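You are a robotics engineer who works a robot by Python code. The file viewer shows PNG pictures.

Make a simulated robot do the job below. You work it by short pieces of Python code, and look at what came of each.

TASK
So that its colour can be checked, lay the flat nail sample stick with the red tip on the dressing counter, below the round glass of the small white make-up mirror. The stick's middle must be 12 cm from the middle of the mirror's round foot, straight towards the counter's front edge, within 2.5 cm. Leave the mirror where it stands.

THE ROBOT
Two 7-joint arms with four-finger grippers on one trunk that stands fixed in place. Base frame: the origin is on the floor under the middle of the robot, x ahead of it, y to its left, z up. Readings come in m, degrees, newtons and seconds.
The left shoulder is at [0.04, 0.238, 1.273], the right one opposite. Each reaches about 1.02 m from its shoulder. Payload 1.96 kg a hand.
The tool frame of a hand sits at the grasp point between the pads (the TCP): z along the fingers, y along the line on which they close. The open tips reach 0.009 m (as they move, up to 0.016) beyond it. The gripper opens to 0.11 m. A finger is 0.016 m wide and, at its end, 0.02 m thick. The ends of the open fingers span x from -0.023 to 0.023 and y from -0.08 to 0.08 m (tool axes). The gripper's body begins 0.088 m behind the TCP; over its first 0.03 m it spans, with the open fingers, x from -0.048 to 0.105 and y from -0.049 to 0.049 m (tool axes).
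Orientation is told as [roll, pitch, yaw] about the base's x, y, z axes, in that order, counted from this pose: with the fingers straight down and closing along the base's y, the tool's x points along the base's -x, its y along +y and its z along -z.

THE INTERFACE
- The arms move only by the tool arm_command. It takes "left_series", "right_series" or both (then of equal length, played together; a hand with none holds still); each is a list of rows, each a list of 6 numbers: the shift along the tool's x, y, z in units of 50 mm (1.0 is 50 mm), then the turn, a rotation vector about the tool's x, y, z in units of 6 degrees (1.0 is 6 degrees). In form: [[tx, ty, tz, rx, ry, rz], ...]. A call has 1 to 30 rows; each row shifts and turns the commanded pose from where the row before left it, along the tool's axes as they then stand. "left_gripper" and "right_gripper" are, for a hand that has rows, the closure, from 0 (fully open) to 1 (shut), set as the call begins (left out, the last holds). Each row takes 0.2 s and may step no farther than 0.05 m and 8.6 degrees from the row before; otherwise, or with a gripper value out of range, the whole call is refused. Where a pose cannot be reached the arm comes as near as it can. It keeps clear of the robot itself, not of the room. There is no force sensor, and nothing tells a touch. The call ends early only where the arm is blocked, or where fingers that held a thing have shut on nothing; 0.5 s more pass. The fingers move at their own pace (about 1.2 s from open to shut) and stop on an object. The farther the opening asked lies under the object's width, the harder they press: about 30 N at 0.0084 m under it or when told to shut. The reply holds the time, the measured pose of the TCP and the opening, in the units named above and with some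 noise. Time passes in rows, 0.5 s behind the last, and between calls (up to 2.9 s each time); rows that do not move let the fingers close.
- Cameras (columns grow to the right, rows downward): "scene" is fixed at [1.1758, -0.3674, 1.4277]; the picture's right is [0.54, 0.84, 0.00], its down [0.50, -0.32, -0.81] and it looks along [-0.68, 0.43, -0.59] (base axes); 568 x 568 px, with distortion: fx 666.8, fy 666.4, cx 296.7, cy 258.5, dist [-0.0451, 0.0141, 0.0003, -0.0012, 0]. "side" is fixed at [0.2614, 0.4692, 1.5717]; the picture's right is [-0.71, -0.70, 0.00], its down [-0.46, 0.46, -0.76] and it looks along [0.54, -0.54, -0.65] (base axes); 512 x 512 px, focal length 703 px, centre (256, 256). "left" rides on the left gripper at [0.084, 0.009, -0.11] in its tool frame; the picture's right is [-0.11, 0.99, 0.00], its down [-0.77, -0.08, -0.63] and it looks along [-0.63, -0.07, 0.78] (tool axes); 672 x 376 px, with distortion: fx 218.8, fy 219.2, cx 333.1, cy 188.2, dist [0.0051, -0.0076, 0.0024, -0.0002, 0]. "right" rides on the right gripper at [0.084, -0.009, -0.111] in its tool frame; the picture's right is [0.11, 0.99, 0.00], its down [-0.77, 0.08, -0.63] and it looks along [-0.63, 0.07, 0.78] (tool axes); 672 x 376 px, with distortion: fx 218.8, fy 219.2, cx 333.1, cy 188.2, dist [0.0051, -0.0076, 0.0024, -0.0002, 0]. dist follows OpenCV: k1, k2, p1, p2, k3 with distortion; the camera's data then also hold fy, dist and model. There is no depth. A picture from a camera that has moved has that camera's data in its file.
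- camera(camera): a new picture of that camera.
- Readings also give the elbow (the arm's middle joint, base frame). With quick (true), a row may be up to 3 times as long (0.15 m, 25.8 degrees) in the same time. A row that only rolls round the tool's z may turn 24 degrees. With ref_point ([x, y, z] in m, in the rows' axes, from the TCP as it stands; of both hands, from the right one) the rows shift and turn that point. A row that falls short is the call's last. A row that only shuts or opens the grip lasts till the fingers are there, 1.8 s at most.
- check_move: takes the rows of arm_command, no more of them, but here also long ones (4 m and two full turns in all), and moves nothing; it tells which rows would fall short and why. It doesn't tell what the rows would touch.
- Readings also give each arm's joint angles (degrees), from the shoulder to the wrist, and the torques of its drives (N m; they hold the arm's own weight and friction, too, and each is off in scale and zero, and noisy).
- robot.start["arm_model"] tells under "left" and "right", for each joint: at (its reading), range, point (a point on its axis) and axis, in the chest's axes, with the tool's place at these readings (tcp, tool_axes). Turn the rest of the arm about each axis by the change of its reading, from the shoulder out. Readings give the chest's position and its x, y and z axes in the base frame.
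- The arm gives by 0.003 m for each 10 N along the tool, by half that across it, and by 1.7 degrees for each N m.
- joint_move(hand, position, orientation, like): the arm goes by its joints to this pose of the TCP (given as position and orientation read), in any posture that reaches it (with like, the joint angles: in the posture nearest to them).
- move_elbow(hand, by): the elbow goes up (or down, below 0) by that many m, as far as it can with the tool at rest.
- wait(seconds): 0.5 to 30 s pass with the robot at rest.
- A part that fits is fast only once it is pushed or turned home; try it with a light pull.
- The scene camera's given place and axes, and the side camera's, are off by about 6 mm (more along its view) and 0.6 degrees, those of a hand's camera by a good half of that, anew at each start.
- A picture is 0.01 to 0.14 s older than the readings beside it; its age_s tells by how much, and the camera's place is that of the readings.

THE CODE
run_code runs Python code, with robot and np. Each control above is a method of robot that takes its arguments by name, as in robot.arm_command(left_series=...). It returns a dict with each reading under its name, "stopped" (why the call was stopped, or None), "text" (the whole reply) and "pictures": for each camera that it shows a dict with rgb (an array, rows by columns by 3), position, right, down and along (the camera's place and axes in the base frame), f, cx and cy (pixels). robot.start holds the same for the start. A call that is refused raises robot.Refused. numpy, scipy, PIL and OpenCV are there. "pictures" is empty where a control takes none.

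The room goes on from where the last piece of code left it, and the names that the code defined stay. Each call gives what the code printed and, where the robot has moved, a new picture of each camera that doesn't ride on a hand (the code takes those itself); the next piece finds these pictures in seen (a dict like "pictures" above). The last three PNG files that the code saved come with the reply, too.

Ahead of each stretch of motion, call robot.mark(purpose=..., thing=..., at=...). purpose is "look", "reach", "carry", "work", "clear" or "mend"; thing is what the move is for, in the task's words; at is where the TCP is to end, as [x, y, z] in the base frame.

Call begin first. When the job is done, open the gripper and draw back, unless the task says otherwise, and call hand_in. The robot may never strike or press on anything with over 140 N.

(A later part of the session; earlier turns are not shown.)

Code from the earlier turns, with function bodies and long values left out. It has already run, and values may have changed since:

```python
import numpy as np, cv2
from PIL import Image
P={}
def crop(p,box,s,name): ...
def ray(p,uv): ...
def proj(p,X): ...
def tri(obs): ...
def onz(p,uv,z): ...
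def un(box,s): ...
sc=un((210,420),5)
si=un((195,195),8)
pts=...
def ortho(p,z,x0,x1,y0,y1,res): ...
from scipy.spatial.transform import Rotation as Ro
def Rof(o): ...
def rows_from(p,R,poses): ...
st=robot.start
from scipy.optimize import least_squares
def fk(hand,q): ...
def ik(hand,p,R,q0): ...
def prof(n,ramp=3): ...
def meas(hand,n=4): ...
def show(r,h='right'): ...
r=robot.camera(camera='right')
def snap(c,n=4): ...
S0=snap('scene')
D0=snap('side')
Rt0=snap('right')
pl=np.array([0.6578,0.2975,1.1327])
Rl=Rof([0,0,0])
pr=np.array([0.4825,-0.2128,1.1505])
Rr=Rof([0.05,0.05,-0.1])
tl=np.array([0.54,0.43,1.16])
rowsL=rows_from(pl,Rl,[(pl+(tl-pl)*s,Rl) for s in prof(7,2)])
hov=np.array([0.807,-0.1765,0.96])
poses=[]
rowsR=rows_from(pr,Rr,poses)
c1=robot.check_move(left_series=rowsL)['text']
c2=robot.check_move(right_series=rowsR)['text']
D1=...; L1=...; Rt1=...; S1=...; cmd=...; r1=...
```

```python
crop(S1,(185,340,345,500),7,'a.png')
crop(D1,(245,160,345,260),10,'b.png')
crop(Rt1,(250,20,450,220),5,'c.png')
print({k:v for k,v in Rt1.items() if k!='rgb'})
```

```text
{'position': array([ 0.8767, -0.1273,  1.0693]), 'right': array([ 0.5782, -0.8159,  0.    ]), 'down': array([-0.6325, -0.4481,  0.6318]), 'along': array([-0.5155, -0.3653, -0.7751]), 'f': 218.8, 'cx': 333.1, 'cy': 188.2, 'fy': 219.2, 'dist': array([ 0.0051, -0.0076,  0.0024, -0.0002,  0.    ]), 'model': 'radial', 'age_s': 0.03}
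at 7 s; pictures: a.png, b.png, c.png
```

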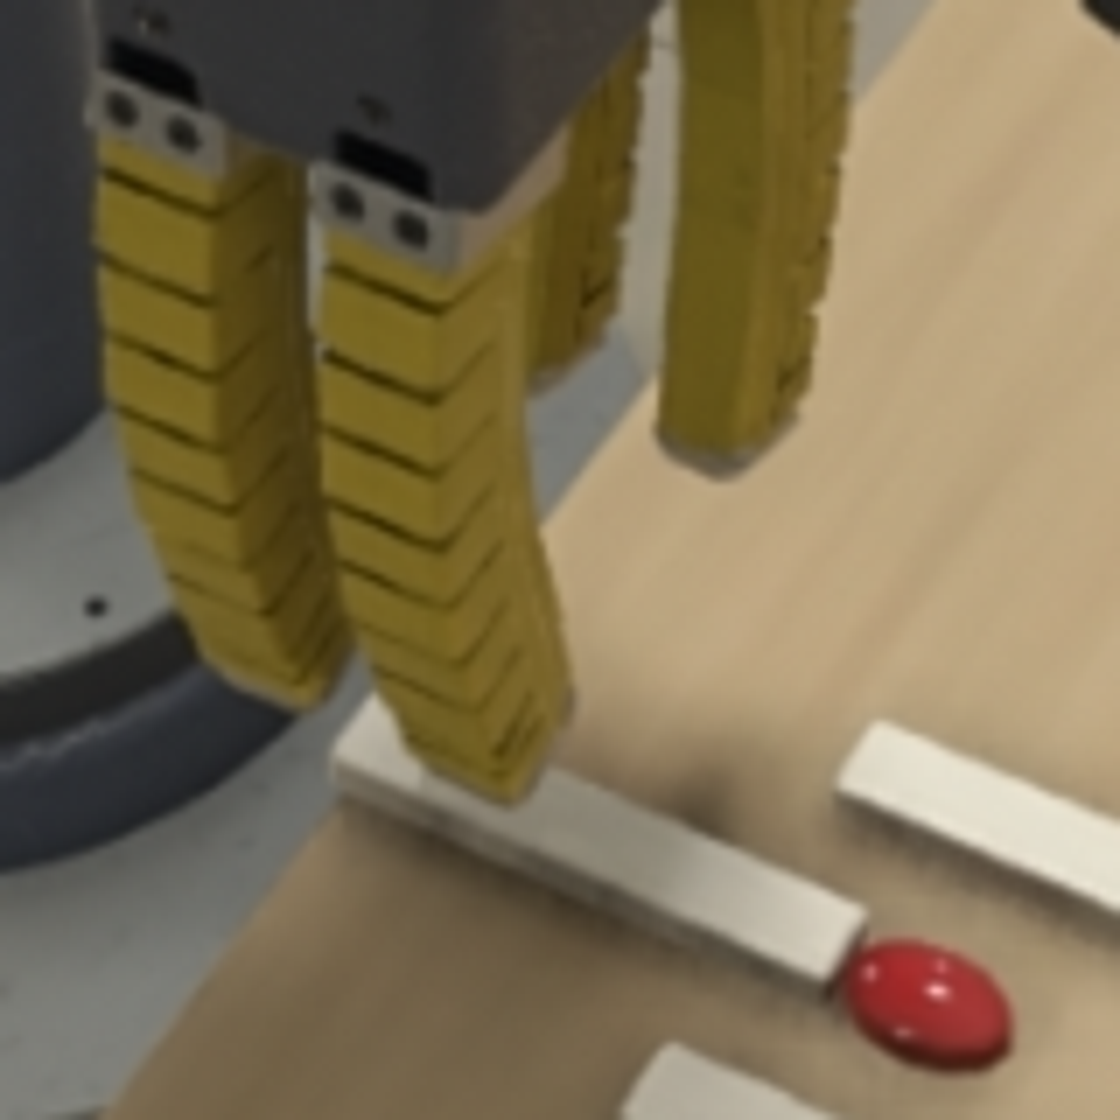

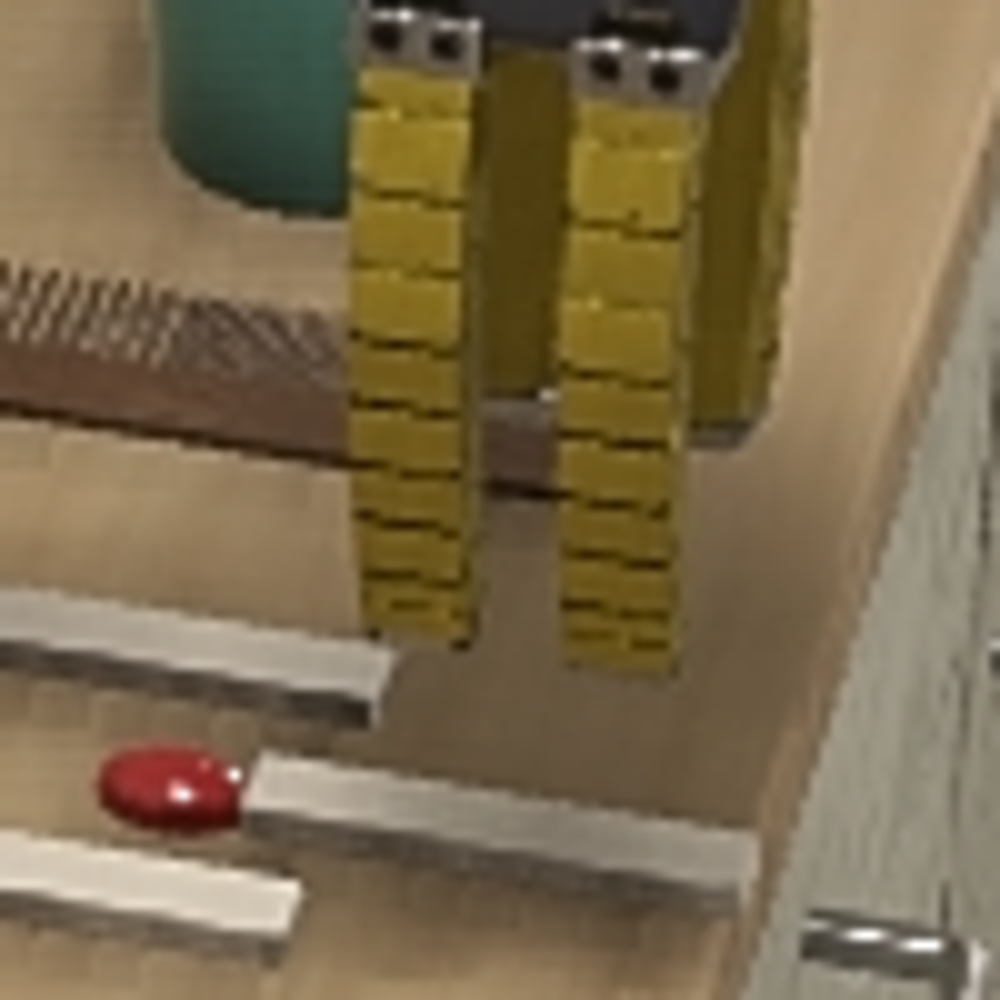

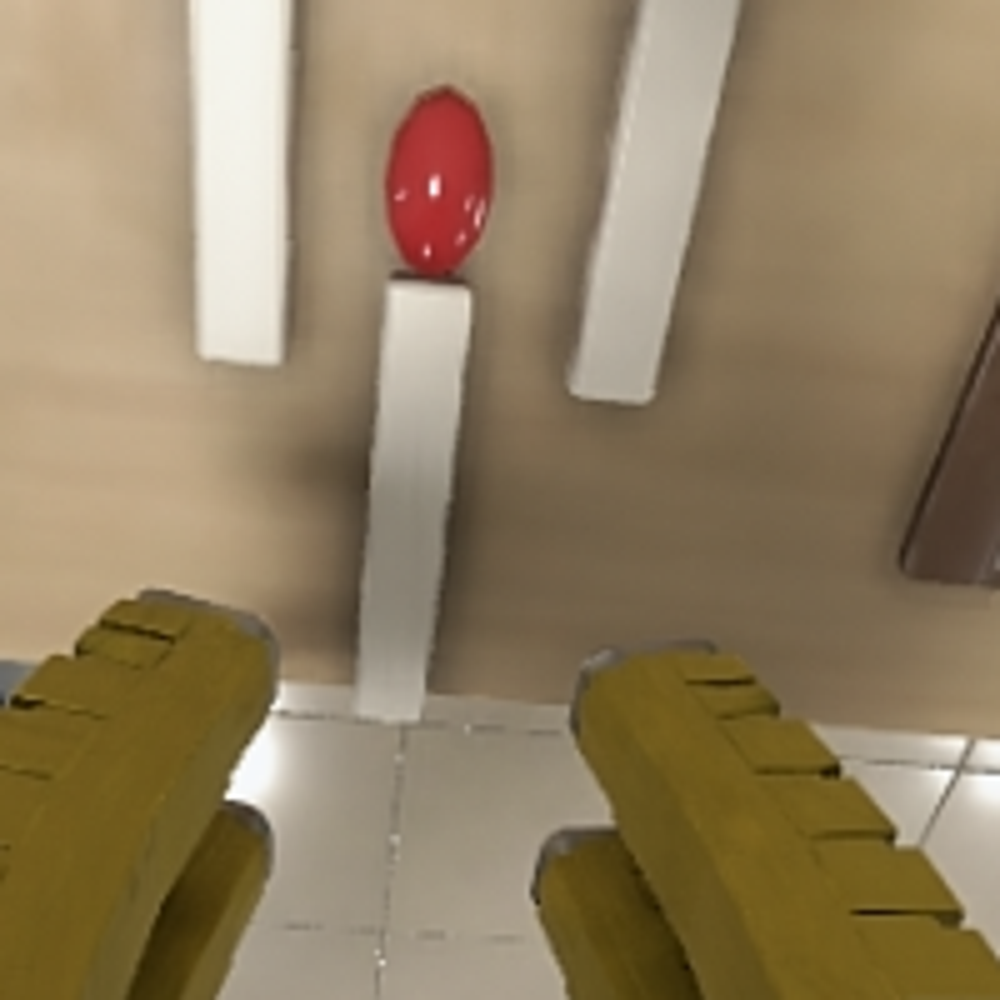

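```python
r1c=un((250,20),5); s1c=un((185,340),7); d1c=un((245,160),10); h=un((0,0),2)
def tool(pic,r,hand):
    pic['tcp']=np.array(r[hand+'_position']);pic['R']=Rof(r[hand+'_orientation'])
tool(Rt1,r1,'right');tool(L1,r1,'left');tool(P['left'],st,'left');tool(P['right'],st,'right')
def toolplane(pic,uv,x):
    o,v=ray(pic,uv);o=pic['R'].T@(o-pic['tcp']);v=pic['R'].T@v;return o+v*(x-o[0])/v[0]
print('cam in tool',Rt1['R'].T@(Rt1['position']-Rt1['tcp']),P['right']['R'].T@(P['right']['position']-P['right']['tcp']))
for uv in [(142,591),(200,600),(250,613),(272,635),(279,670),(572,710),(580,670),(605,650),(660,645),(714,641)]:
    print(uv,toolplane(Rt1,r1c(*uv),0.022).round(4))
for uv in [(225,800),(262,812),(274,850),(532,885),(548,835),(610,829)]:
    print(uv,toolplane(Rt1,r1c(*uv),-0.008).round(4))
V=dict(P);V['r1']=Rt1;V['l1']=L1
grp=dict(scene=0,side=1,left=2,l1=2,right=3,r1=3)
ob={k:dict(v) for k,v in pts.items()}
ob['red_end']['r1']=r1c(388,719);ob['red_neck']['r1']=r1c(429,283);ob['red_tip']['r1']=r1c(439,183)
ob['teal_end']['r1']=r1c(240,362);ob['pur_end']['r1']=r1c(611,401)
ob['red_tip']['l1']=h(264,463);ob['red_end']['l1']=h(185,427)
ob['mat1']=dict(left=h(819,61),l1=h(645,239));ob['mat2']=dict(left=h(872,168),l1=h(700,303))
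scr=[('scene',s1c(119,107),-1,1,1),('scene',s1c(182,134),-1,0,1),('scene',s1c(345,202),1,0,1),('scene',s1c(410,230),1,1,1),
     ('side',d1c(386,36),1,1,-1),('side',d1c(447,44),1,0,-1),('side',d1c(604,67),-1,0,-1),('side',d1c(664,76),-1,1,-1)]
def adj(name,d,pic=None):
    p=dict(pic if pic is not None else V[name]);R=p.get('R',np.eye(3));Q=Ro.from_rotvec(R@d[3:]).as_matrix()
    p['position']=p['position']+R@d[:3]
    for k in['right','down','along']:p[k]=Q@p[k]
    return p
names=list(ob)
X0=np.array([tri([(V[c],uv) for c,uv in ob[k].items()])[0] for k in names])
def res(x):
    d=x[:24].reshape(4,6);g=x[24:28];X=x[28:].reshape(-1,3);C={c:adj(c,d[grp[c]]) for c in V};o=[]
    for k,Xi in zip(names,X):
        for c,uv in ob[k].items(): o+=list((proj(C[c],Xi)[0]-uv)/(1.2 if k=='post' else 0.5))
    for c,uv,sx,i,sy in scr:
        o+=list((proj(C[c],Rt1['tcp']+Rt1['R']@np.array([sx*g[i],sy*g[2],g[3]]))[0]-uv)/1.0)
    o+=[(g[2]-0.047)/0.003,(g[3]+0.088)/0.006]
    for i in range(4):
        s=1 if i<2 else .55
        o+=list(d[i,:3]/(0.0045*s))+list(d[i,3:]/np.radians(.4*s))
    zs=[X[names.index(k)][2] for k in names if k.endswith(('_end','_neck'))];o+=list((np.array(zs)-np.mean(zs))/0.0003)
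    return np.array(o)
s=least_squares(res,np.r_[np.zeros(24),0.011,0.019,0.047,-0.088,X0.ravel()],x_scale=0.001)
cov=np.linalg.inv(s.jac.T@s.jac);sd=np.sqrt(np.diag(cov))
D=s.x[:24].reshape(4,6);print(s.cost,len(s.fun),(D*[1000,1000,1000,57.3,57.3,57.3]).round(2),s.x[24:28])
XX=dict(zip(names,s.x[28:].reshape(-1,3)))
for k,e in zip(names,sd[28:].reshape(-1,3)):print(k,XX[k].round(4),e.round(4),(Rt1['R'].T@(XX[k]-Rt1['tcp'])).round(4))
C={c:adj(c,D[grp[c]]) for c in V}
# thickness of the stick
for c,a,b in [('scene',s1c(331,752),s1c(338,795)),('scene',sc(319,398),sc(324,428)),('side',si(628,468),si(622,492)),('side',si(700,280),si(696,301))]:
    A=onz(C[c],a,XX['red_end'][2]);zs=np.arange(0,.02,.0002)
    print(c,zs[np.argmin([np.linalg.norm(proj(C[c],A-[0,0,z])[0]-b) for z in zs])])
print('w',np.linalg.norm(onz(C['r1'],r1c(387,283),XX['red_end'][2])-onz(C['r1'],r1c(471,289),XX['red_end'][2])))
for uv in [(142,591),(200,600),(250,613),(272,635),(279,670),(572,710),(580,670),(605,650),(660,645),(714,641)]:
    print(uv,toolplane(C['r1'],r1c(*uv),0.022).round(4))
```

```text
cam in tool [ 0.08381272 -0.00966573 -0.10994645] [ 0.08177359 -0.01045047 -0.10997585]
(142, 591) [ 0.022  -0.0359  0.0097]
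(200, 600) [ 0.022  -0.0289  0.0089]
(250, 613) [ 0.022  -0.0228  0.0069]
(272, 635) [ 0.022  -0.0197  0.0022]
(279, 670) [ 0.022  -0.0182 -0.0054]
(572, 710) [ 0.022  0.014 -0.008]
(580, 670) [0.022  0.016  0.0009]
(605, 650) [0.022  0.0196 0.0064]
(660, 645) [0.022  0.0268 0.009 ]
(714, 641) [0.022  0.0341 0.0115]
(225, 800) [-0.008  -0.0261  0.0096]
(262, 812) [-0.008  -0.0209  0.0077]
(274, 850) [-0.008  -0.0185 -0.0001]
(532, 885) [-0.008   0.0153 -0.0028]
(548, 835) [-0.008   0.0184  0.008 ]
(610, 829) [-0.008   0.0275  0.0106]
24.273155199454493 150 [[-4.19  2.79 -0.07 -0.12  0.01  0.19]
 [-0.53  2.37  0.25 -0.07 -0.21 -0.02]
 [-3.96  1.27  3.36 -0.04 -0.35 -0.12]
 [ 2.96  1.27 -1.61 -0.16 -0.01  0.02]] [ 0.0107843   0.0192301   0.04748577 -0.09805492]
red_end [ 0.7808 -0.1903  0.8883] [0.0007 0.0006 0.0023] [-0.0303 -0.0013  0.0713]
red_neck [ 0.849  -0.1517  0.8882] [0.0007 0.0007 0.0023] [ 0.0481 -0.0018  0.0713]
red_tip [ 0.8603 -0.1452  0.8837] [0.0008 0.0007 0.0023] [ 0.0611 -0.002   0.0757]
teal_end [ 0.823  -0.1333  0.8883] [0.0007 0.0006 0.0023] [ 0.0343 -0.0306  0.0712]
teal_neck [ 0.8914 -0.0945  0.8881] [0.0009 0.0008 0.0023] [ 0.1129 -0.0312  0.0712]
teal_tip [ 0.9029 -0.0878  0.8837] [0.001  0.0008 0.0024] [ 0.1262 -0.0314  0.0756]
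pur_end [ 0.8526 -0.1854  0.8883] [0.0007 0.0007 0.0023] [0.0348 0.0294 0.0711]
pur_neck [ 0.9207 -0.147   0.8882] [0.0009 0.0008 0.0023] [0.113  0.0289 0.0711]
pur_tip [ 0.9323 -0.1404  0.8838] [0.001  0.0008 0.0024] [0.1264 0.0289 0.0755]
sw_corner [0.7159 0.1882 0.8962] [0.0011 0.0013 0.0025] [ 0.0971 -0.3636  0.0631]
post [0.7602 0.2319 0.9032] [0.0016 0.0016 0.0028] [ 0.157  -0.3802  0.056 ]
mat1 [0.6097 0.4049 0.8802] [0.0015 0.0019 0.003 ] [ 0.1097 -0.6045  0.0791]
mat2 [0.6806 0.4514 0.882 ] [0.0018 0.002  0.0033] [ 0.1942 -0.6107  0.0771]
scene 0.009600000000000001
scene 0.009600000000000001
side 0.0058000000000000005
side 0.005200000000000001
w 0.01283211035876539
(142, 591) [ 0.022  -0.0355  0.0139]
(200, 600) [ 0.022  -0.0282  0.013 ]
(250, 613) [ 0.022  -0.0218  0.0109]
(272, 635) [ 0.022  -0.0186  0.0059]
(279, 670) [ 0.022  -0.017  -0.0021]
(572, 710) [ 0.022   0.0167 -0.0049]
(580, 670) [0.022  0.0187 0.0045]
(605, 650) [0.022  0.0226 0.0102]
(660, 645) [0.022  0.0302 0.0129]
(714, 641) [0.022  0.0378 0.0155]
at 7 s; pictures: none, as the robot has not moved
```

```python
def profile(pic,x,name,y0=-0.09,y1=0.09,z0=-0.10,z1=0.025,res=0.00015):
    ys=np.arange(y0,y1,res);zs=np.arange(z0,z1,res);Y,Z=np.meshgrid(ys,zs)
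    T=np.stack([np.full(Y.size,x),Y.ravel(),Z.ravel()],1)@pic['R'].T+pic['tcp']
    uv=proj(pic,T).astype(np.float32)
    im=np.ascontiguousarray(cv2.remap(pic['rgb'],uv[:,0].reshape(Y.shape),uv[:,1].reshape(Y.shape),cv2.INTER_CUBIC))
    im=(255*(im/255.)**0.7).astype(np.uint8)
    for y in np.arange(-0.09,0.091,.01):
        for z in np.arange(-0.1,0.03,.01):
            cv2.circle(im,(int(round((y-y0)/res)),int(round((z-z0)/res))),2,(255,0,0) if abs(z)<1e-6 or abs(y)<1e-6 else (0,0,255),-1)
    Image.fromarray(im).save(name)
Rt1['rgb']=snap('right',10)['rgb']
c1=adj('r1',D[3]);profile(c1,0.0225,'a.png')
c0=dict(c1);c0['rgb']=Rt0['rgb'];profile(c0,0.0225,'b.png')
crop(S0,(0,0,170,140),7,'c.png')
```

```text
at 7 s; pictures: a.png, b.png, c.png
```

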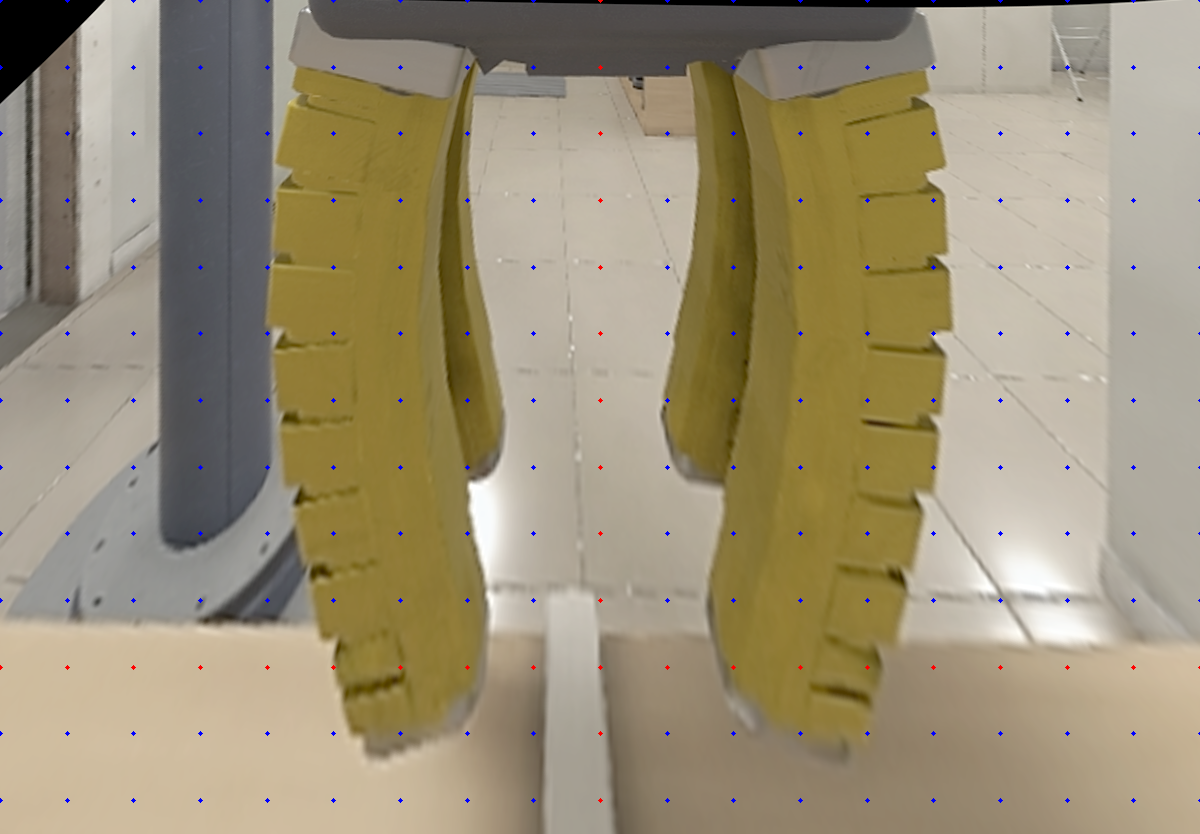

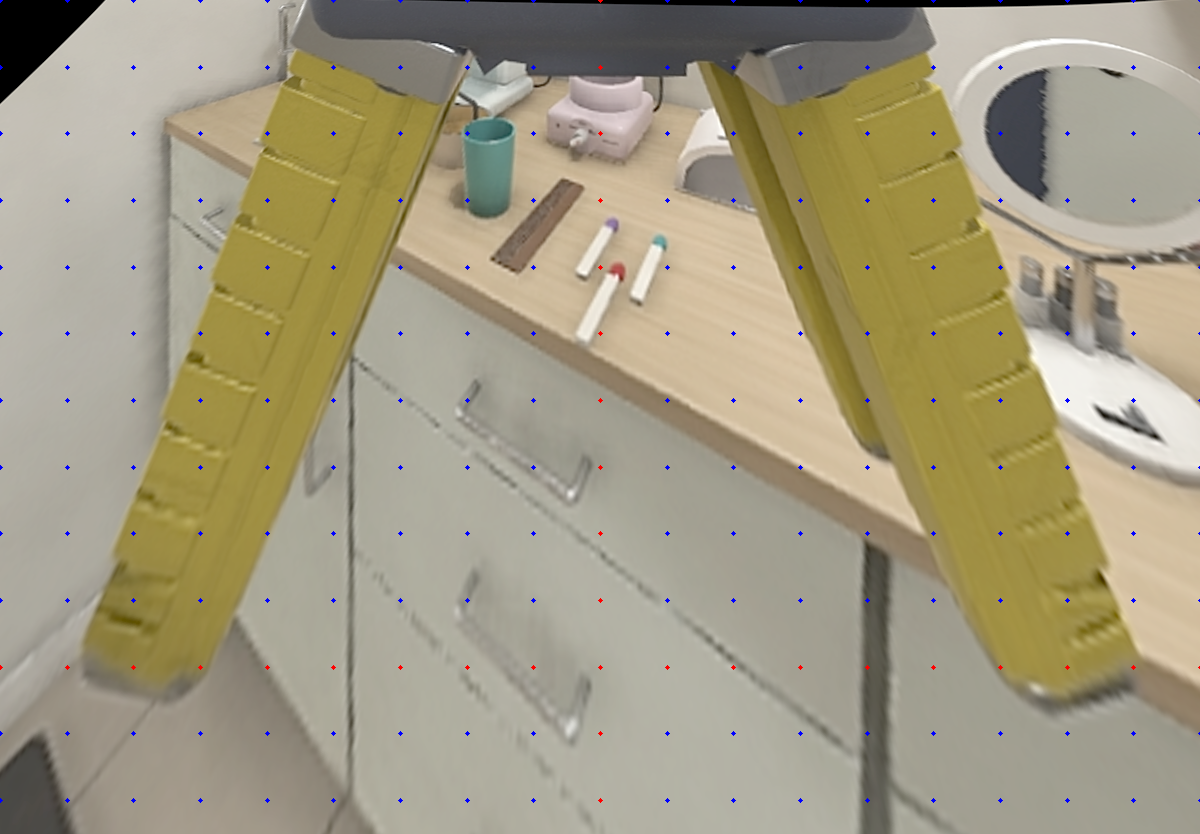

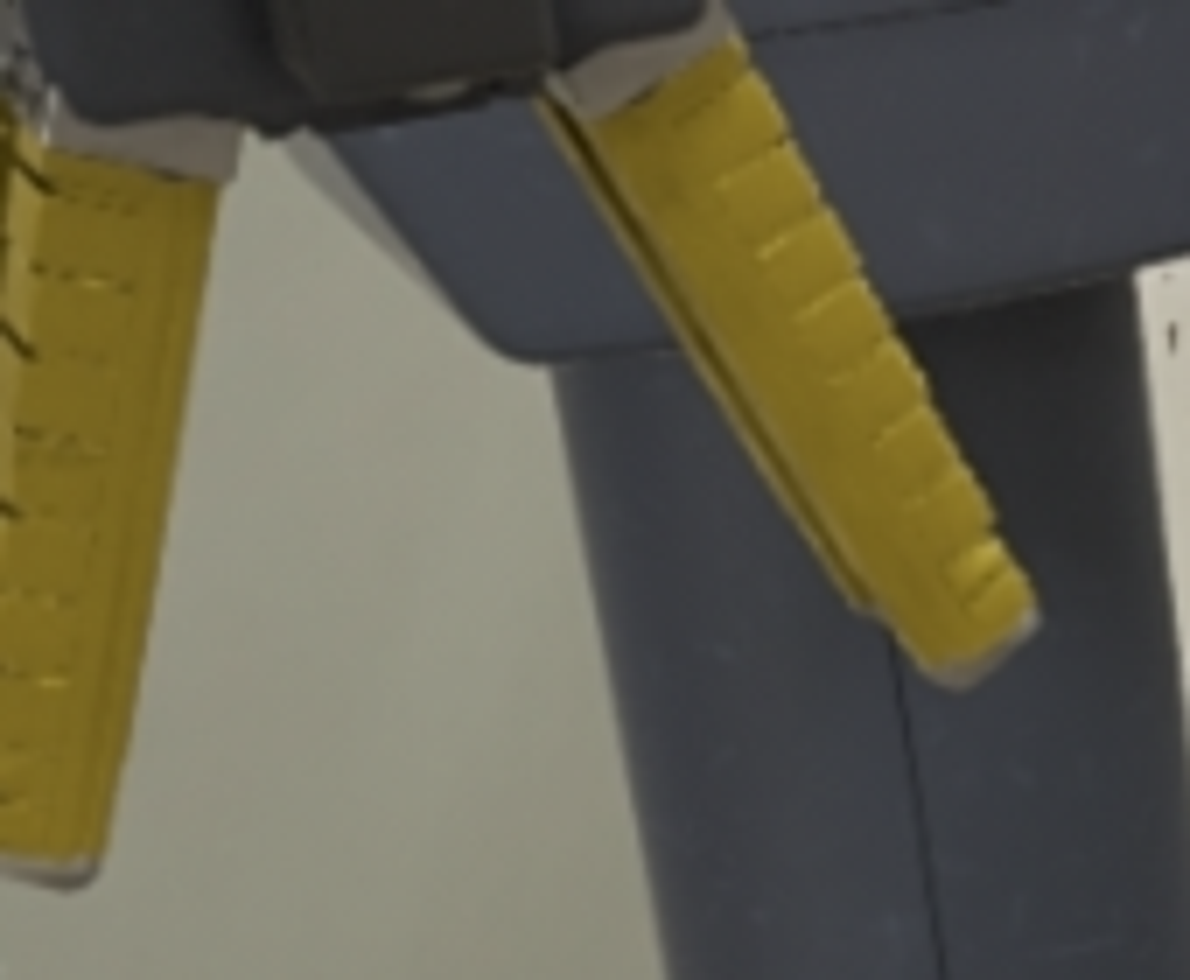

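```python
from scipy.ndimage import map_coordinates
E=XX['red_end'];N=XX['red_neck'];U=(N-E);U[2]=0;print('len',np.linalg.norm(U));U/=np.linalg.norm(U);Vv=np.array([-U[1],U[0],0]);Z=np.array([0,0,1.])
az=np.degrees(np.arctan2(U[1],U[0]));print('az',az)
for c,img,sg in [('scene',S0,-1),('side',D0,1)]:
    g=img['rgb'].astype(float);out=[]
    for dz in np.arange(-0.003,0.0141,0.001):
        Q=np.array([E+U*u+Vv*sg*0.0064-Z*dz for u in np.arange(0.01,0.055,0.001)]);uv=proj(C[c],Q)
        v=[map_coordinates(g[...,k],[uv[:,1],uv[:,0]],order=1).mean() for k in range(3)]
        out.append((round(dz*1000),int(v[0]),round(v[2]/v[0],2)))
    print(c,[(a,b,float(d)) for a,b,d in out])
def Rlean(az,ph): return Rof([0,0,az-180])@Ro.from_euler('y',ph,degrees=True).as_matrix()
print(Rlean(az,80).round(3))
pre=E+U*0.040;pre[2]=0.925
for ph in [70,80]:
    poses=[(cmd[0]+(pre-cmd[0])*np.array([s,s,s*s]),Rlean(29+(az-29)*s,ph*s)) for s in prof(14,2)]
    rows=rows_from(*cmd,poses)
    more=[(pre-Z*0.02,Rlean(az,ph)),(pre+Z*0.02,Rlean(az,ph)),([0.63,0.16,0.945],Rlean(az,ph)),([0.63,0.16,0.905],Rlean(az,ph)),([0.57,0.125,0.97],Rlean(az,ph))]
    print(ph,robot.check_move(right_series=rows_from(*cmd,poses+more))['text'])
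    q=np.array(r1['right_joint angles'])
    for a,b in poses[1::2]+more:
        q,e=ik('right',np.array(a),b,q);print(q.round(0),round(e,2),fk('right',q)[2][[3,5]].round(2).tolist())
```

```text
len 0.07837458812505269
az 29.5027834216078
scene [(-3, 227, 0.9), (-2, 225, 0.89), (-1, 212, 0.88), (0, 185, 0.86), (1, 152, 0.81), (2, 127, 0.77), (3, 116, 0.73), (4, 114, 0.72), (5, 115, 0.71), (6, 117, 0.7), (7, 117, 0.69), (8, 119, 0.68), (9, 122, 0.68), (10, 128, 0.68), (11, 137, 0.68), (12, 146, 0.68), (13, 153, 0.69), (14, 158, 0.68)]
side [(-3, 213, 0.86), (-2, 217, 0.87), (-1, 212, 0.86), (0, 182, 0.84), (1, 140, 0.8), (2, 111, 0.75), (3, 103, 0.72), (4, 104, 0.71), (5, 105, 0.68), (6, 109, 0.66), (7, 121, 0.66), (8, 134, 0.66), (9, 139, 0.65), (10, 142, 0.63), (11, 144, 0.63), (12, 145, 0.62), (13, 147, 0.62), (14, 149, 0.62)]
[[ 0.151  0.492  0.857]
 [ 0.086 -0.87   0.485]
 [ 0.985  0.    -0.174]]
70 right hand would fall short: row 17, 18, 19 (row 17: joint 5 at its end (1 is at the shoulder); short by 0.275 m and 1.0 degrees; another posture of the arm reaches the last pose)
[  78.   14.  -73.   43. -141.  103.  -34.] 0.0 [[0.47, -0.31, 1.19], [0.79, -0.19, 1.19]]
[  72.   21.  -66.   59. -143.   94.  -24.] 0.0 [[0.45, -0.37, 1.15], [0.75, -0.21, 1.18]]
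[  65.   26.  -59.   70. -145.   83.  -17.] 0.0 [[0.42, -0.4, 1.11], [0.71, -0.23, 1.15]]
[  57.   28.  -52.   77. -148.   71.  -12.] 0.0 [[0.39, -0.42, 1.07], [0.68, -0.25, 1.12]]
[  49.   28.  -46.   80. -149.   57.  -10.] 0.0 [[0.36, -0.43, 1.03], [0.66, -0.26, 1.08]]
[  42.   27.  -40.   81. -147.   41.  -10.] 0.0 [[0.33, -0.42, 0.99], [0.64, -0.27, 1.03]]
[  39.   27.  -38.   79. -143.   33.  -11.] 0.0 [[0.32, -0.42, 0.98], [0.63, -0.28, 1.0]]
[  39.   26.  -39.   77. -141.   30.  -13.] 0.0 [[0.31, -0.41, 0.97], [0.63, -0.28, 0.98]]
[  40.   27.  -38.   81. -145.   36.  -10.] 0.0 [[0.32, -0.42, 0.98], [0.63, -0.28, 1.02]]
[   8.  -23.  -14.   96. -164.   44.  -55.] 47.96 [[0.13, -0.06, 0.88], [0.46, 0.02, 0.96]]
[   7.  -23.  -13.   93. -164.   40.  -55.] 39.23 [[0.12, -0.06, 0.88], [0.45, 0.02, 0.93]]
[  -1.  -23.  -13.  110. -164.   50.  -60.] 53.42 [[0.07, -0.06, 0.87], [0.39, -0.02, 0.98]]
80 right hand would fall short: row 17, 18, 19 (row 17: joint 5 at its end (1 is at the shoulder); short by 0.201 m and 0.0 degrees; another posture of the arm reaches the last pose)
[  78.   15.  -72.   44. -141.  103.  -34.] 0.0 [[0.47, -0.32, 1.19], [0.79, -0.19, 1.19]]
[  70.   22.  -64.   62. -144.   92.  -22.] 0.0 [[0.44, -0.38, 1.15], [0.74, -0.21, 1.17]]
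[  62.   27.  -57.   73. -146.   79.  -15.] 0.0 [[0.41, -0.41, 1.1], [0.7, -0.24, 1.14]]
[  53.   29.  -49.   79. -149.   65.  -11.] 0.0 [[0.37, -0.43, 1.05], [0.67, -0.25, 1.1]]
[  44.   28.  -42.   82. -148.   48.   -9.] 0.0 [[0.34, -0.43, 1.0], [0.64, -0.27, 1.05]]
[  38.   27.  -38.   79. -141.   28.  -12.] 0.0 [[0.31, -0.42, 0.97], [0.62, -0.28, 0.99]]
[  37.   27.  -40.   77. -133.   16.  -13.] 0.0 [[0.3, -0.42, 0.97], [0.62, -0.28, 0.96]]
[  38.   27.  -43.   74. -129.   12.  -13.] 0.0 [[0.31, -0.42, 0.97], [0.62, -0.28, 0.94]]
[  37.   27.  -39.   79. -137.   19.  -11.] 0.0 [[0.31, -0.42, 0.97], [0.62, -0.28, 0.98]]
[   7.  -23.  -16.   96. -164.   35.  -52.] 24.33 [[0.12, -0.06, 0.88], [0.44, 0.03, 0.95]]
[   6.  -23.  -16.   92. -164.   31.  -51.] 15.66 [[0.11, -0.06, 0.88], [0.44, 0.04, 0.93]]
[  -2.  -23.  -16.  110. -164.   43.  -57.] 28.5 [[0.06, -0.06, 0.87], [0.38, -0.01, 0.97]]
at 7 s; pictures: scene, side
```

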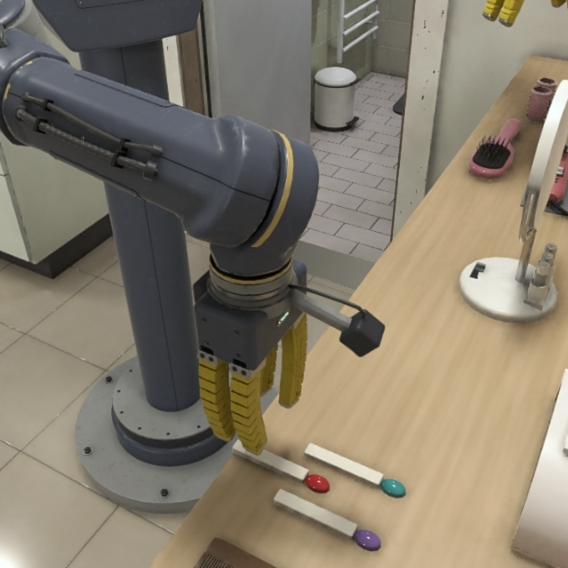

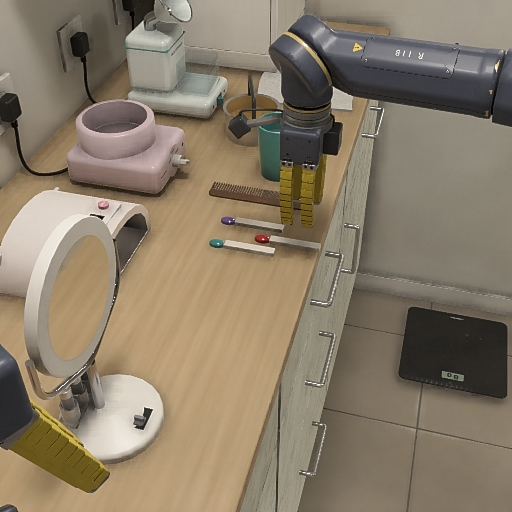

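```python
foot=np.array([0.747,0.224,0.88]);nrm=np.array([np.cos(np.radians(29.2)),np.sin(np.radians(29.2)),0]);tgt=foot-0.12*nrm
def dirv(a):return np.array([np.cos(np.radians(a)),np.sin(np.radians(a)),0])
for ph in [65,72,78]:
  for a2 in [45,55,65,75]:
    poses=[(cmd[0]+(pre-cmd[0])*np.array([s,s,s*s]),Rlean(29+(az-29)*s,ph*s)) for s in prof(13,2)]
    up=pre+Z*0.02;T=tgt-0.012*dirv(a2);T[2]=0.945
    more=[(pre-Z*0.02,Rlean(az,ph)),(up,Rlean(az,ph))]+[(up+(T-up)*s,Rlean(az+(a2-az)*s,ph)) for s in np.linspace(.1,1,10)]+[(T-Z*0.04,Rlean(a2,ph)),(T-0.06*dirv(a2)+Z*.02,Rlean(a2,ph))]
    print(ph,a2,robot.check_move(right_series=rows_from(*cmd,poses+more))['text'])
    q=np.array(r1['right_joint angles']);Qs=[]
    for a,b in poses+more:
        q,e=ik('right',np.array(a),b,q);Qs.append(q)
    Qs=np.array(Qs);print('   ',Qs[-2].round(0),'j5',Qs[:,4].min().round(),Qs[:,4].max().round(),'j6',Qs[:,5].min().round(),fk('right',Qs[-2])[2][[3,5]].round(2).tolist())
```

```text
65 45 right hand would fall short: row 20, 21, 22, 23, 24, 25, 26, 27 (row 20: joint 5 at its end (1 is at the shoulder); short by 0.023 m and 1.0 degrees; another posture of the arm reaches the last pose)
    [  29.    4.  -44.   93. -164.   51.  -15.] j5 -164.0 -140.0 j6 37.0 [[0.28, -0.25, 0.9], [0.51, -0.01, 0.99]]
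65 55 every row is in reach
    [  37.   10.  -55.   93. -160.   47.   -8.] j5 -162.0 -140.0 j6 37.0 [[0.32, -0.29, 0.93], [0.52, -0.01, 1.0]]
65 65 every row is in reach
    [  43.   13.  -59.   88. -137.   42.  -23.] j5 -148.0 -137.0 j6 37.0 [[0.35, -0.31, 0.96], [0.55, -0.03, 1.0]]
65 75 every row is in reach
    [  46.   13.  -61.   82. -115.   44.  -46.] j5 -148.0 -115.0 j6 37.0 [[0.37, -0.31, 0.98], [0.59, -0.05, 1.0]]
72 45 right hand would fall short: row 21, 22, 23, 24, 25, 26, 27 (row 21: joint 5 at its end (1 is at the shoulder); short by 0.021 m and 1.0 degrees; another posture of the arm reaches the last pose)
    [  16.  -10.  -24.   94. -164.   51.  -44.] j5 -164.0 -139.0 j6 27.0 [[0.19, -0.15, 0.87], [0.49, -0.01, 0.96]]
72 55 every row is in reach
    [  33.   10.  -53.   92. -156.   38.  -11.] j5 -160.0 -139.0 j6 27.0 [[0.3, -0.29, 0.92], [0.51, -0.02, 0.98]]
72 65 every row is in reach
    [  41.   14.  -60.   87. -128.   31.  -26.] j5 -149.0 -128.0 j6 27.0 [[0.34, -0.32, 0.96], [0.55, -0.04, 0.98]]
72 75 every row is in reach
    [  44.   14.  -61.   80. -101.   36.  -56.] j5 -149.0 -101.0 j6 27.0 [[0.36, -0.32, 0.97], [0.58, -0.06, 0.98]]
78 45 right hand would fall short: row 24, 25, 27 (row 24: the arm would meet the robot's body; short by 0.03 m and 1.0 degrees; another posture of the arm reaches the last pose)
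    [  12.  -16.  -18.   93. -161.   48.  -53.] j5 -164.0 -132.0 j6 16.0 [[0.16, -0.11, 0.87], [0.48, -0.0, 0.95]]
78 55 every row is in reach
    [  31.   10.  -52.   90. -150.   28.  -13.] j5 -156.0 -132.0 j6 16.0 [[0.29, -0.29, 0.91], [0.51, -0.03, 0.95]]
78 65 every row is in reach
    [  43.   16.  -66.   85. -116.   18.  -29.] j5 -149.0 -116.0 j6 16.0 [[0.34, -0.33, 0.96], [0.54, -0.05, 0.95]]
78 75 every row is in reach
    [ 43.  14. -61.  78. -86.  32. -69.] j5 -149.0 -86.0 j6 16.0 [[0.35, -0.32, 0.97], [0.58, -0.06, 0.95]]
at 7 s; pictures: scene, side
```

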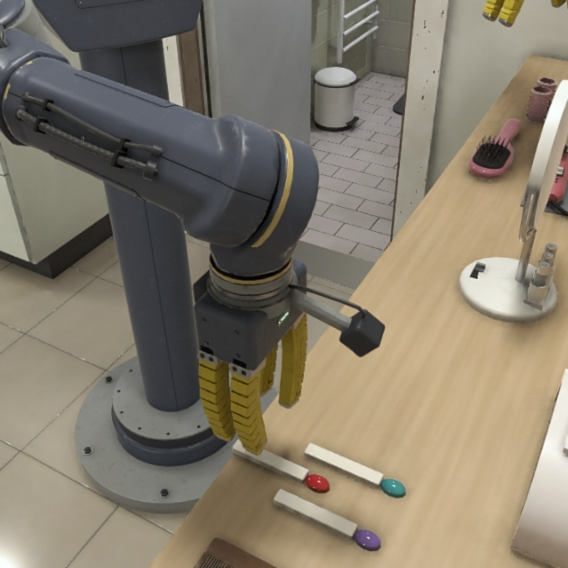

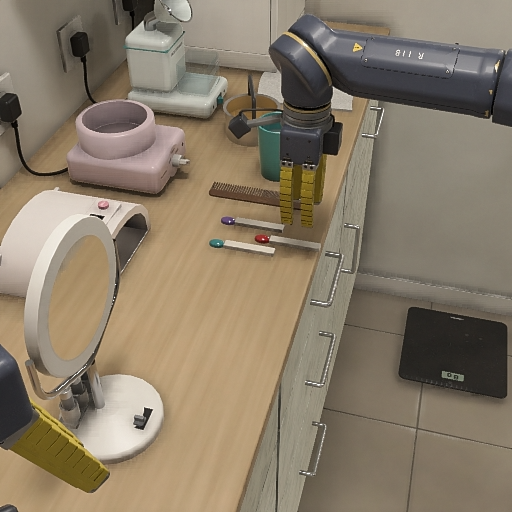

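```python
PH=78
def go(poses,grip=None):
    global cmd
    rows=rows_from(*cmd,poses);t=robot.check_move(right_series=rows)['text']
    assert 'every row' in t,t
    kw={} if grip is None else dict(right_gripper=grip)
    r=robot.arm_command(right_series=rows,**kw);show(r);cmd=(np.array(poses[-1][0]),poses[-1][1]);return r
pre=E+U*0.040;pre[2]=0.922
robot.mark(purpose='reach',thing='nail sample stick with the red tip',at=pre.round(4).tolist())
r2=go([(cmd[0]+(pre-cmd[0])*np.array([s,s,s*s]),Rlean(29+(az-29)*s,PH*s)) for s in prof(13,2)],0.74)
Rt2=snap('right');tool(Rt2,r2,'right');S2=snap('scene');D2=snap('side')
crop(S2,(150,360,360,540),5,'a.png');crop(D2,(240,180,400,290),7,'b.png');crop(Rt2,(213,60,453,240),5,'c.png')
```

```text
9.7 None [[0.816, -0.1717, 0.9212], [0.3, 78.1, -150.0], 0.0299, [37.9, 27.4, -41.1, 77.3, -136.1, 18.1, -10.5], [30.68, 7.53, 8.39, 9.26, 0.16, -0.94, 0.3]]
at 10 s; pictures: scene, side, a.png, b.png, c.png
```

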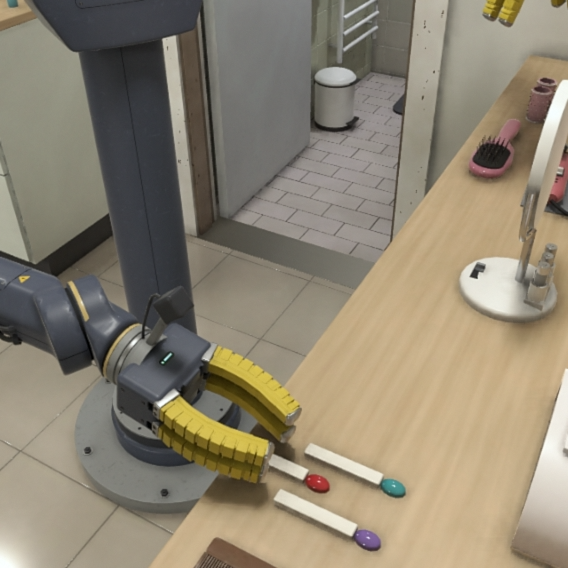

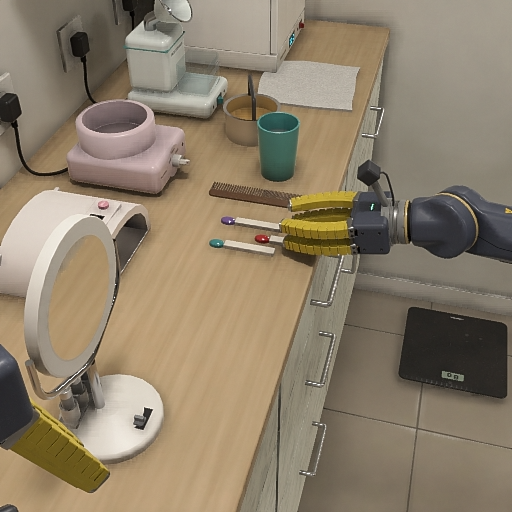

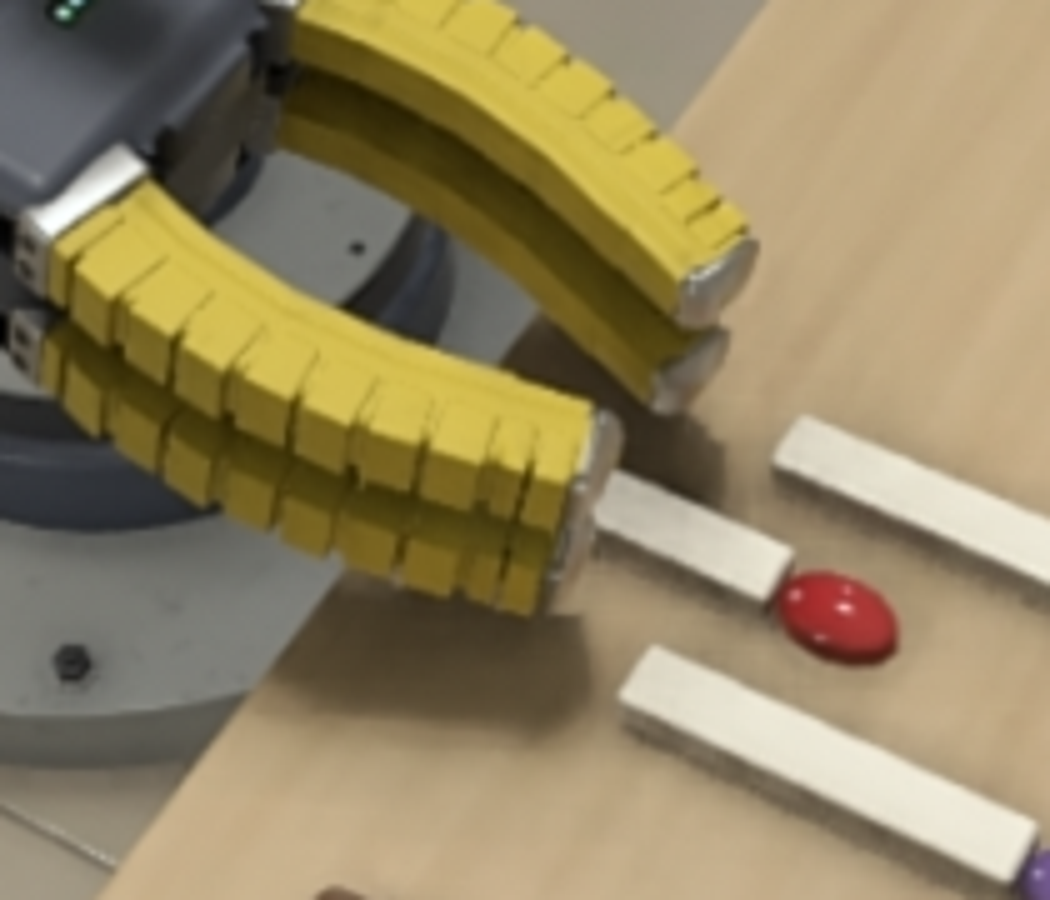

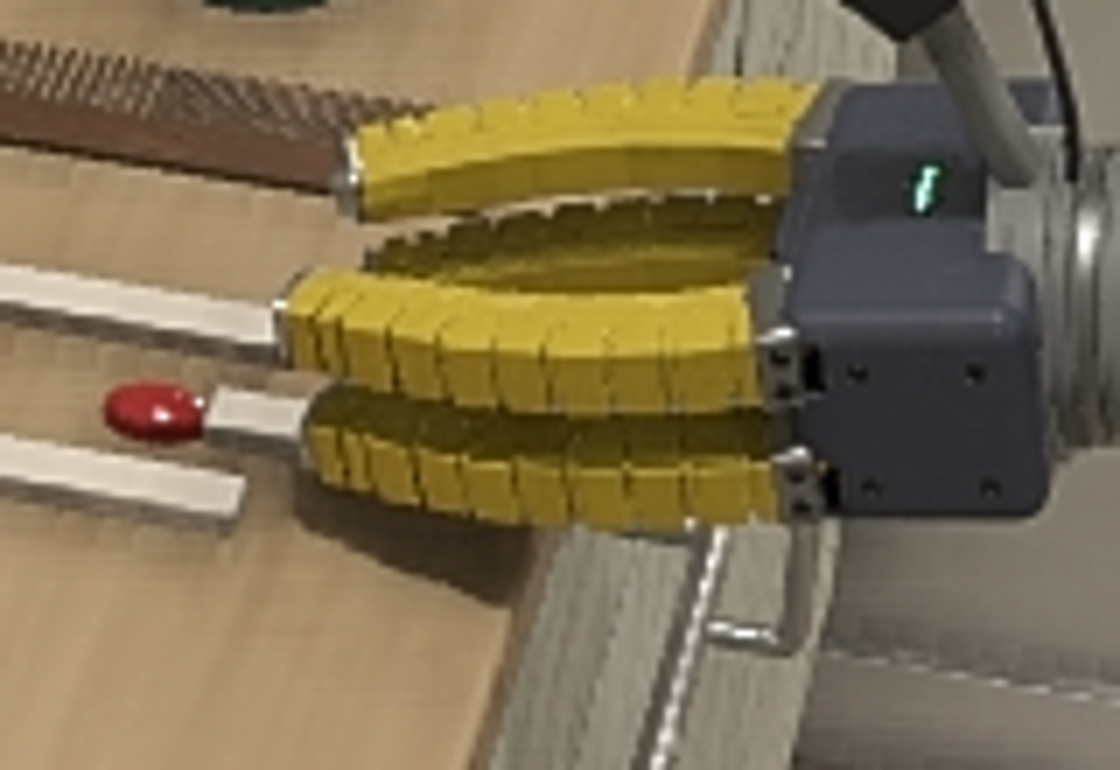

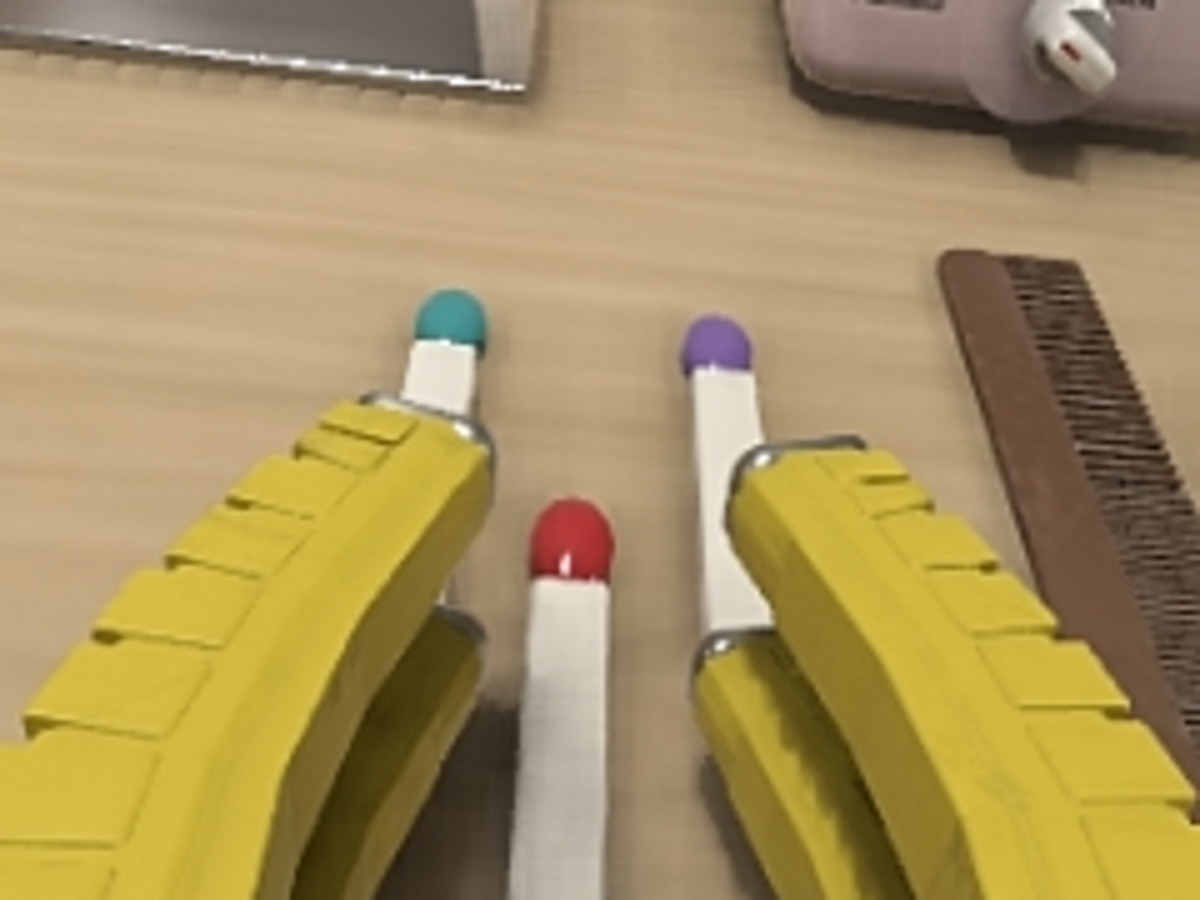

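```python
r2c=un((213,60),5);s2c=un((150,360),5);d2c=un((240,180),7)
V['r2']=Rt2;grp['r2']=3
ob['red_neck']['r2']=r2c(570,580);ob['red_tip']['r2']=r2c(572,545);ob['teal_neck']['r2']=r2c(445,343);ob['teal_tip']['r2']=r2c(451,326)
ob['pur_neck']['r2']=r2c(722,369);ob['pur_tip']['r2']=r2c(716,351)
scr2=[('side',d2c(783,358),1,1,-1),('side',d2c(782,388),1,0,-1),('side',d2c(798,476),-1,0,-1),('side',d2c(797,505),-1,1,-1),
      ('scene',s2c(27,241),1,1,1),('scene',s2c(30,266),1,0,1),('scene',s2c(21,331),-1,0,1),('scene',s2c(23,353),-1,1,1)]
hv=['left','l1','right','r1','r2']
def cams(x):
    d=x[:24].reshape(4,6);e=x[28:58].reshape(5,6)
    return {c:adj(c,d[grp[c]]+(e[hv.index(c)] if c in hv else 0)) for c in V}
def res(x):
    d=x[:24].reshape(4,6);g=x[24:28];e=x[28:58].reshape(5,6);X=x[58:].reshape(-1,3);C=cams(x);o=[]
    for k,Xi in zip(names,X):
        for c,uv in ob[k].items(): o+=list((proj(C[c],Xi)[0]-uv)/(1.2 if k=='post' else 0.5))
    for S,pc,j in [(scr,Rt1,3),(scr2,Rt2,4)]:
        for c,uv,sx,i,sy in S:
            o+=list((proj(C[c],pc['tcp']+pc['R']@(e[j,:3]+np.array([sx*g[i],sy*g[2],g[3]])))[0]-uv)/0.7)
    o+=[(g[2]-0.047)/0.003,(g[3]+0.094)/0.006]
    for i in range(4):
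        s=1 if i<2 else .55
        o+=list(d[i,:3]/(0.0045*s))+list(d[i,3:]/np.radians(.4*s))
    o+=list(e[:,:3].ravel()/0.0006)+list(e[:,3:].ravel()/np.radians(.1))
    zs=[X[names.index(k)][2] for k in names if k.endswith(('_end','_neck'))];o+=list((np.array(zs)-np.mean(zs))/0.0003)
    return np.array(o)
s=least_squares(res,np.r_[np.zeros(24),0.011,0.019,0.047,-0.094,np.zeros(30),X0.ravel()],x_scale=0.001)
sd=np.sqrt(np.diag(np.linalg.inv(s.jac.T@s.jac)))
D=s.x[:24].reshape(4,6);print(s.cost,len(s.fun),(D*[1000,1000,1000,57.3,57.3,57.3]).round(2),s.x[24:28],(s.x[28:58].reshape(5,6)[:,:3]*1000).round(1))
XX=dict(zip(names,s.x[58:].reshape(-1,3)));C=cams(s.x)
B=np.array([U,Vv,Z])
for k,e in zip(names,sd[58:].reshape(-1,3)):print(k,XX[k].round(4),e.round(4),(B@(XX[k]-Rt2['tcp'])).round(4))
for uv in [(485,645),(692,680)]:print(toolplane(C['r2'],r2c(*uv),-0.015).round(4))
print(fk('right',r2['right_joint angles'])[0],cmd[0])
```

```text
23.775182935961958 208 [[-3.6   3.28 -2.15 -0.08  0.01  0.29]
 [-3.35  1.87  0.43  0.03 -0.26  0.07]
 [-3.39  0.31  1.98 -0.19 -0.18 -0.23]
 [ 3.16  0.41 -0.88 -0.17  0.03 -0.02]] [ 0.01084867  0.01904739  0.04658492 -0.09574096] [[-0.1  0.   0.4]
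 [-0.1  0.  -0.3]
 [ 0.2  0.1 -0. ]
 [ 0.1  0.4  0.2]
 [ 0.3 -0.2 -0.2]]
red_end [ 0.781  -0.1901  0.8864] [0.0007 0.0007 0.0008] [-0.0396  0.0013 -0.0348]
red_neck [ 0.8493 -0.1513  0.8862] [0.0007 0.0007 0.0008] [ 0.0391  0.0013 -0.035 ]
red_tip [ 0.8607 -0.145   0.8819] [0.0008 0.0007 0.0009] [ 0.052   0.0013 -0.0393]
teal_end [ 0.8231 -0.1328  0.8863] [0.0007 0.0007 0.0008] [ 0.0253  0.0303 -0.0349]
teal_neck [ 0.8916 -0.094   0.8862] [0.0009 0.0008 0.0008] [ 0.104   0.0304 -0.035 ]
teal_tip [ 0.903  -0.0873  0.8816] [0.0009 0.0008 0.0009] [ 0.1172  0.0306 -0.0396]
pur_end [ 0.8529 -0.1851  0.8863] [0.0007 0.0007 0.0008] [ 0.0255 -0.0298 -0.0349]
pur_neck [ 0.921  -0.1463  0.8863] [0.0009 0.0007 0.0008] [ 0.1039 -0.0296 -0.0349]
pur_tip [ 0.9326 -0.1398  0.8818] [0.0009 0.0008 0.0009] [ 0.1171 -0.0297 -0.0394]
sw_corner [0.7154 0.1888 0.8944] [0.0011 0.0011 0.0013] [ 0.09    0.3633 -0.0268]
post [0.7597 0.2327 0.9015] [0.0016 0.0015 0.0018] [ 0.1501  0.3797 -0.0197]
mat1 [0.6076 0.405  0.8837] [0.0017 0.0017 0.0035] [ 0.1026  0.6045 -0.0375]
mat2 [0.6779 0.4513 0.8858] [0.0021 0.0019 0.0038] [ 0.1866  0.6102 -0.0354]
[-0.015  -0.0139  0.0121]
[-0.015   0.0164  0.0077]
[ 0.81546036 -0.17052791  0.92251069] [ 0.81564438 -0.17055197  0.922     ]
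at 10 s; pictures: none, as the robot has not moved
```

```python
G=cmd[0]+U*0.002+Vv*0.0008-Z*0.017
robot.mark(purpose='reach',thing='nail sample stick with the red tip',at=G.round(4).tolist())
r3=go([(cmd[0]+(G-cmd[0])*s,cmd[1]) for s in [0.45,0.82,1.0]])
r4=robot.arm_command(right_series=[[0,0,0,0,0,0]],right_gripper=1.0);show(r4)
Rt4=snap('right');tool(Rt4,r4,'right');S4=snap('scene');D4=snap('side')
crop(S4,(150,360,360,540),5,'a.png');crop(D4,(240,180,400,290),7,'b.png');crop(Rt4,(213,60,453,300),4,'c.png')
```

```text
10.8 None [[0.818, -0.1697, 0.9053], [0.6, 78.2, -149.9], 0.0299, [38.1, 27.1, -43.0, 74.8, -133.1, 14.9, -11.6], [29.13, 7.25, 7.82, 8.11, 0.29, -0.95, 0.26]]
12.2 None [[0.8177, -0.1696, 0.9055], [0.5, 78.4, -149.9], 0.0119, [38.1, 27.1, -43.0, 74.8, -132.8, 14.5, -11.6], [27.82, 7.58, 6.98, 7.39, 0.24, -0.67, 0.32]]
at 12 s; pictures: scene, side, a.png, b.png, c.png
```

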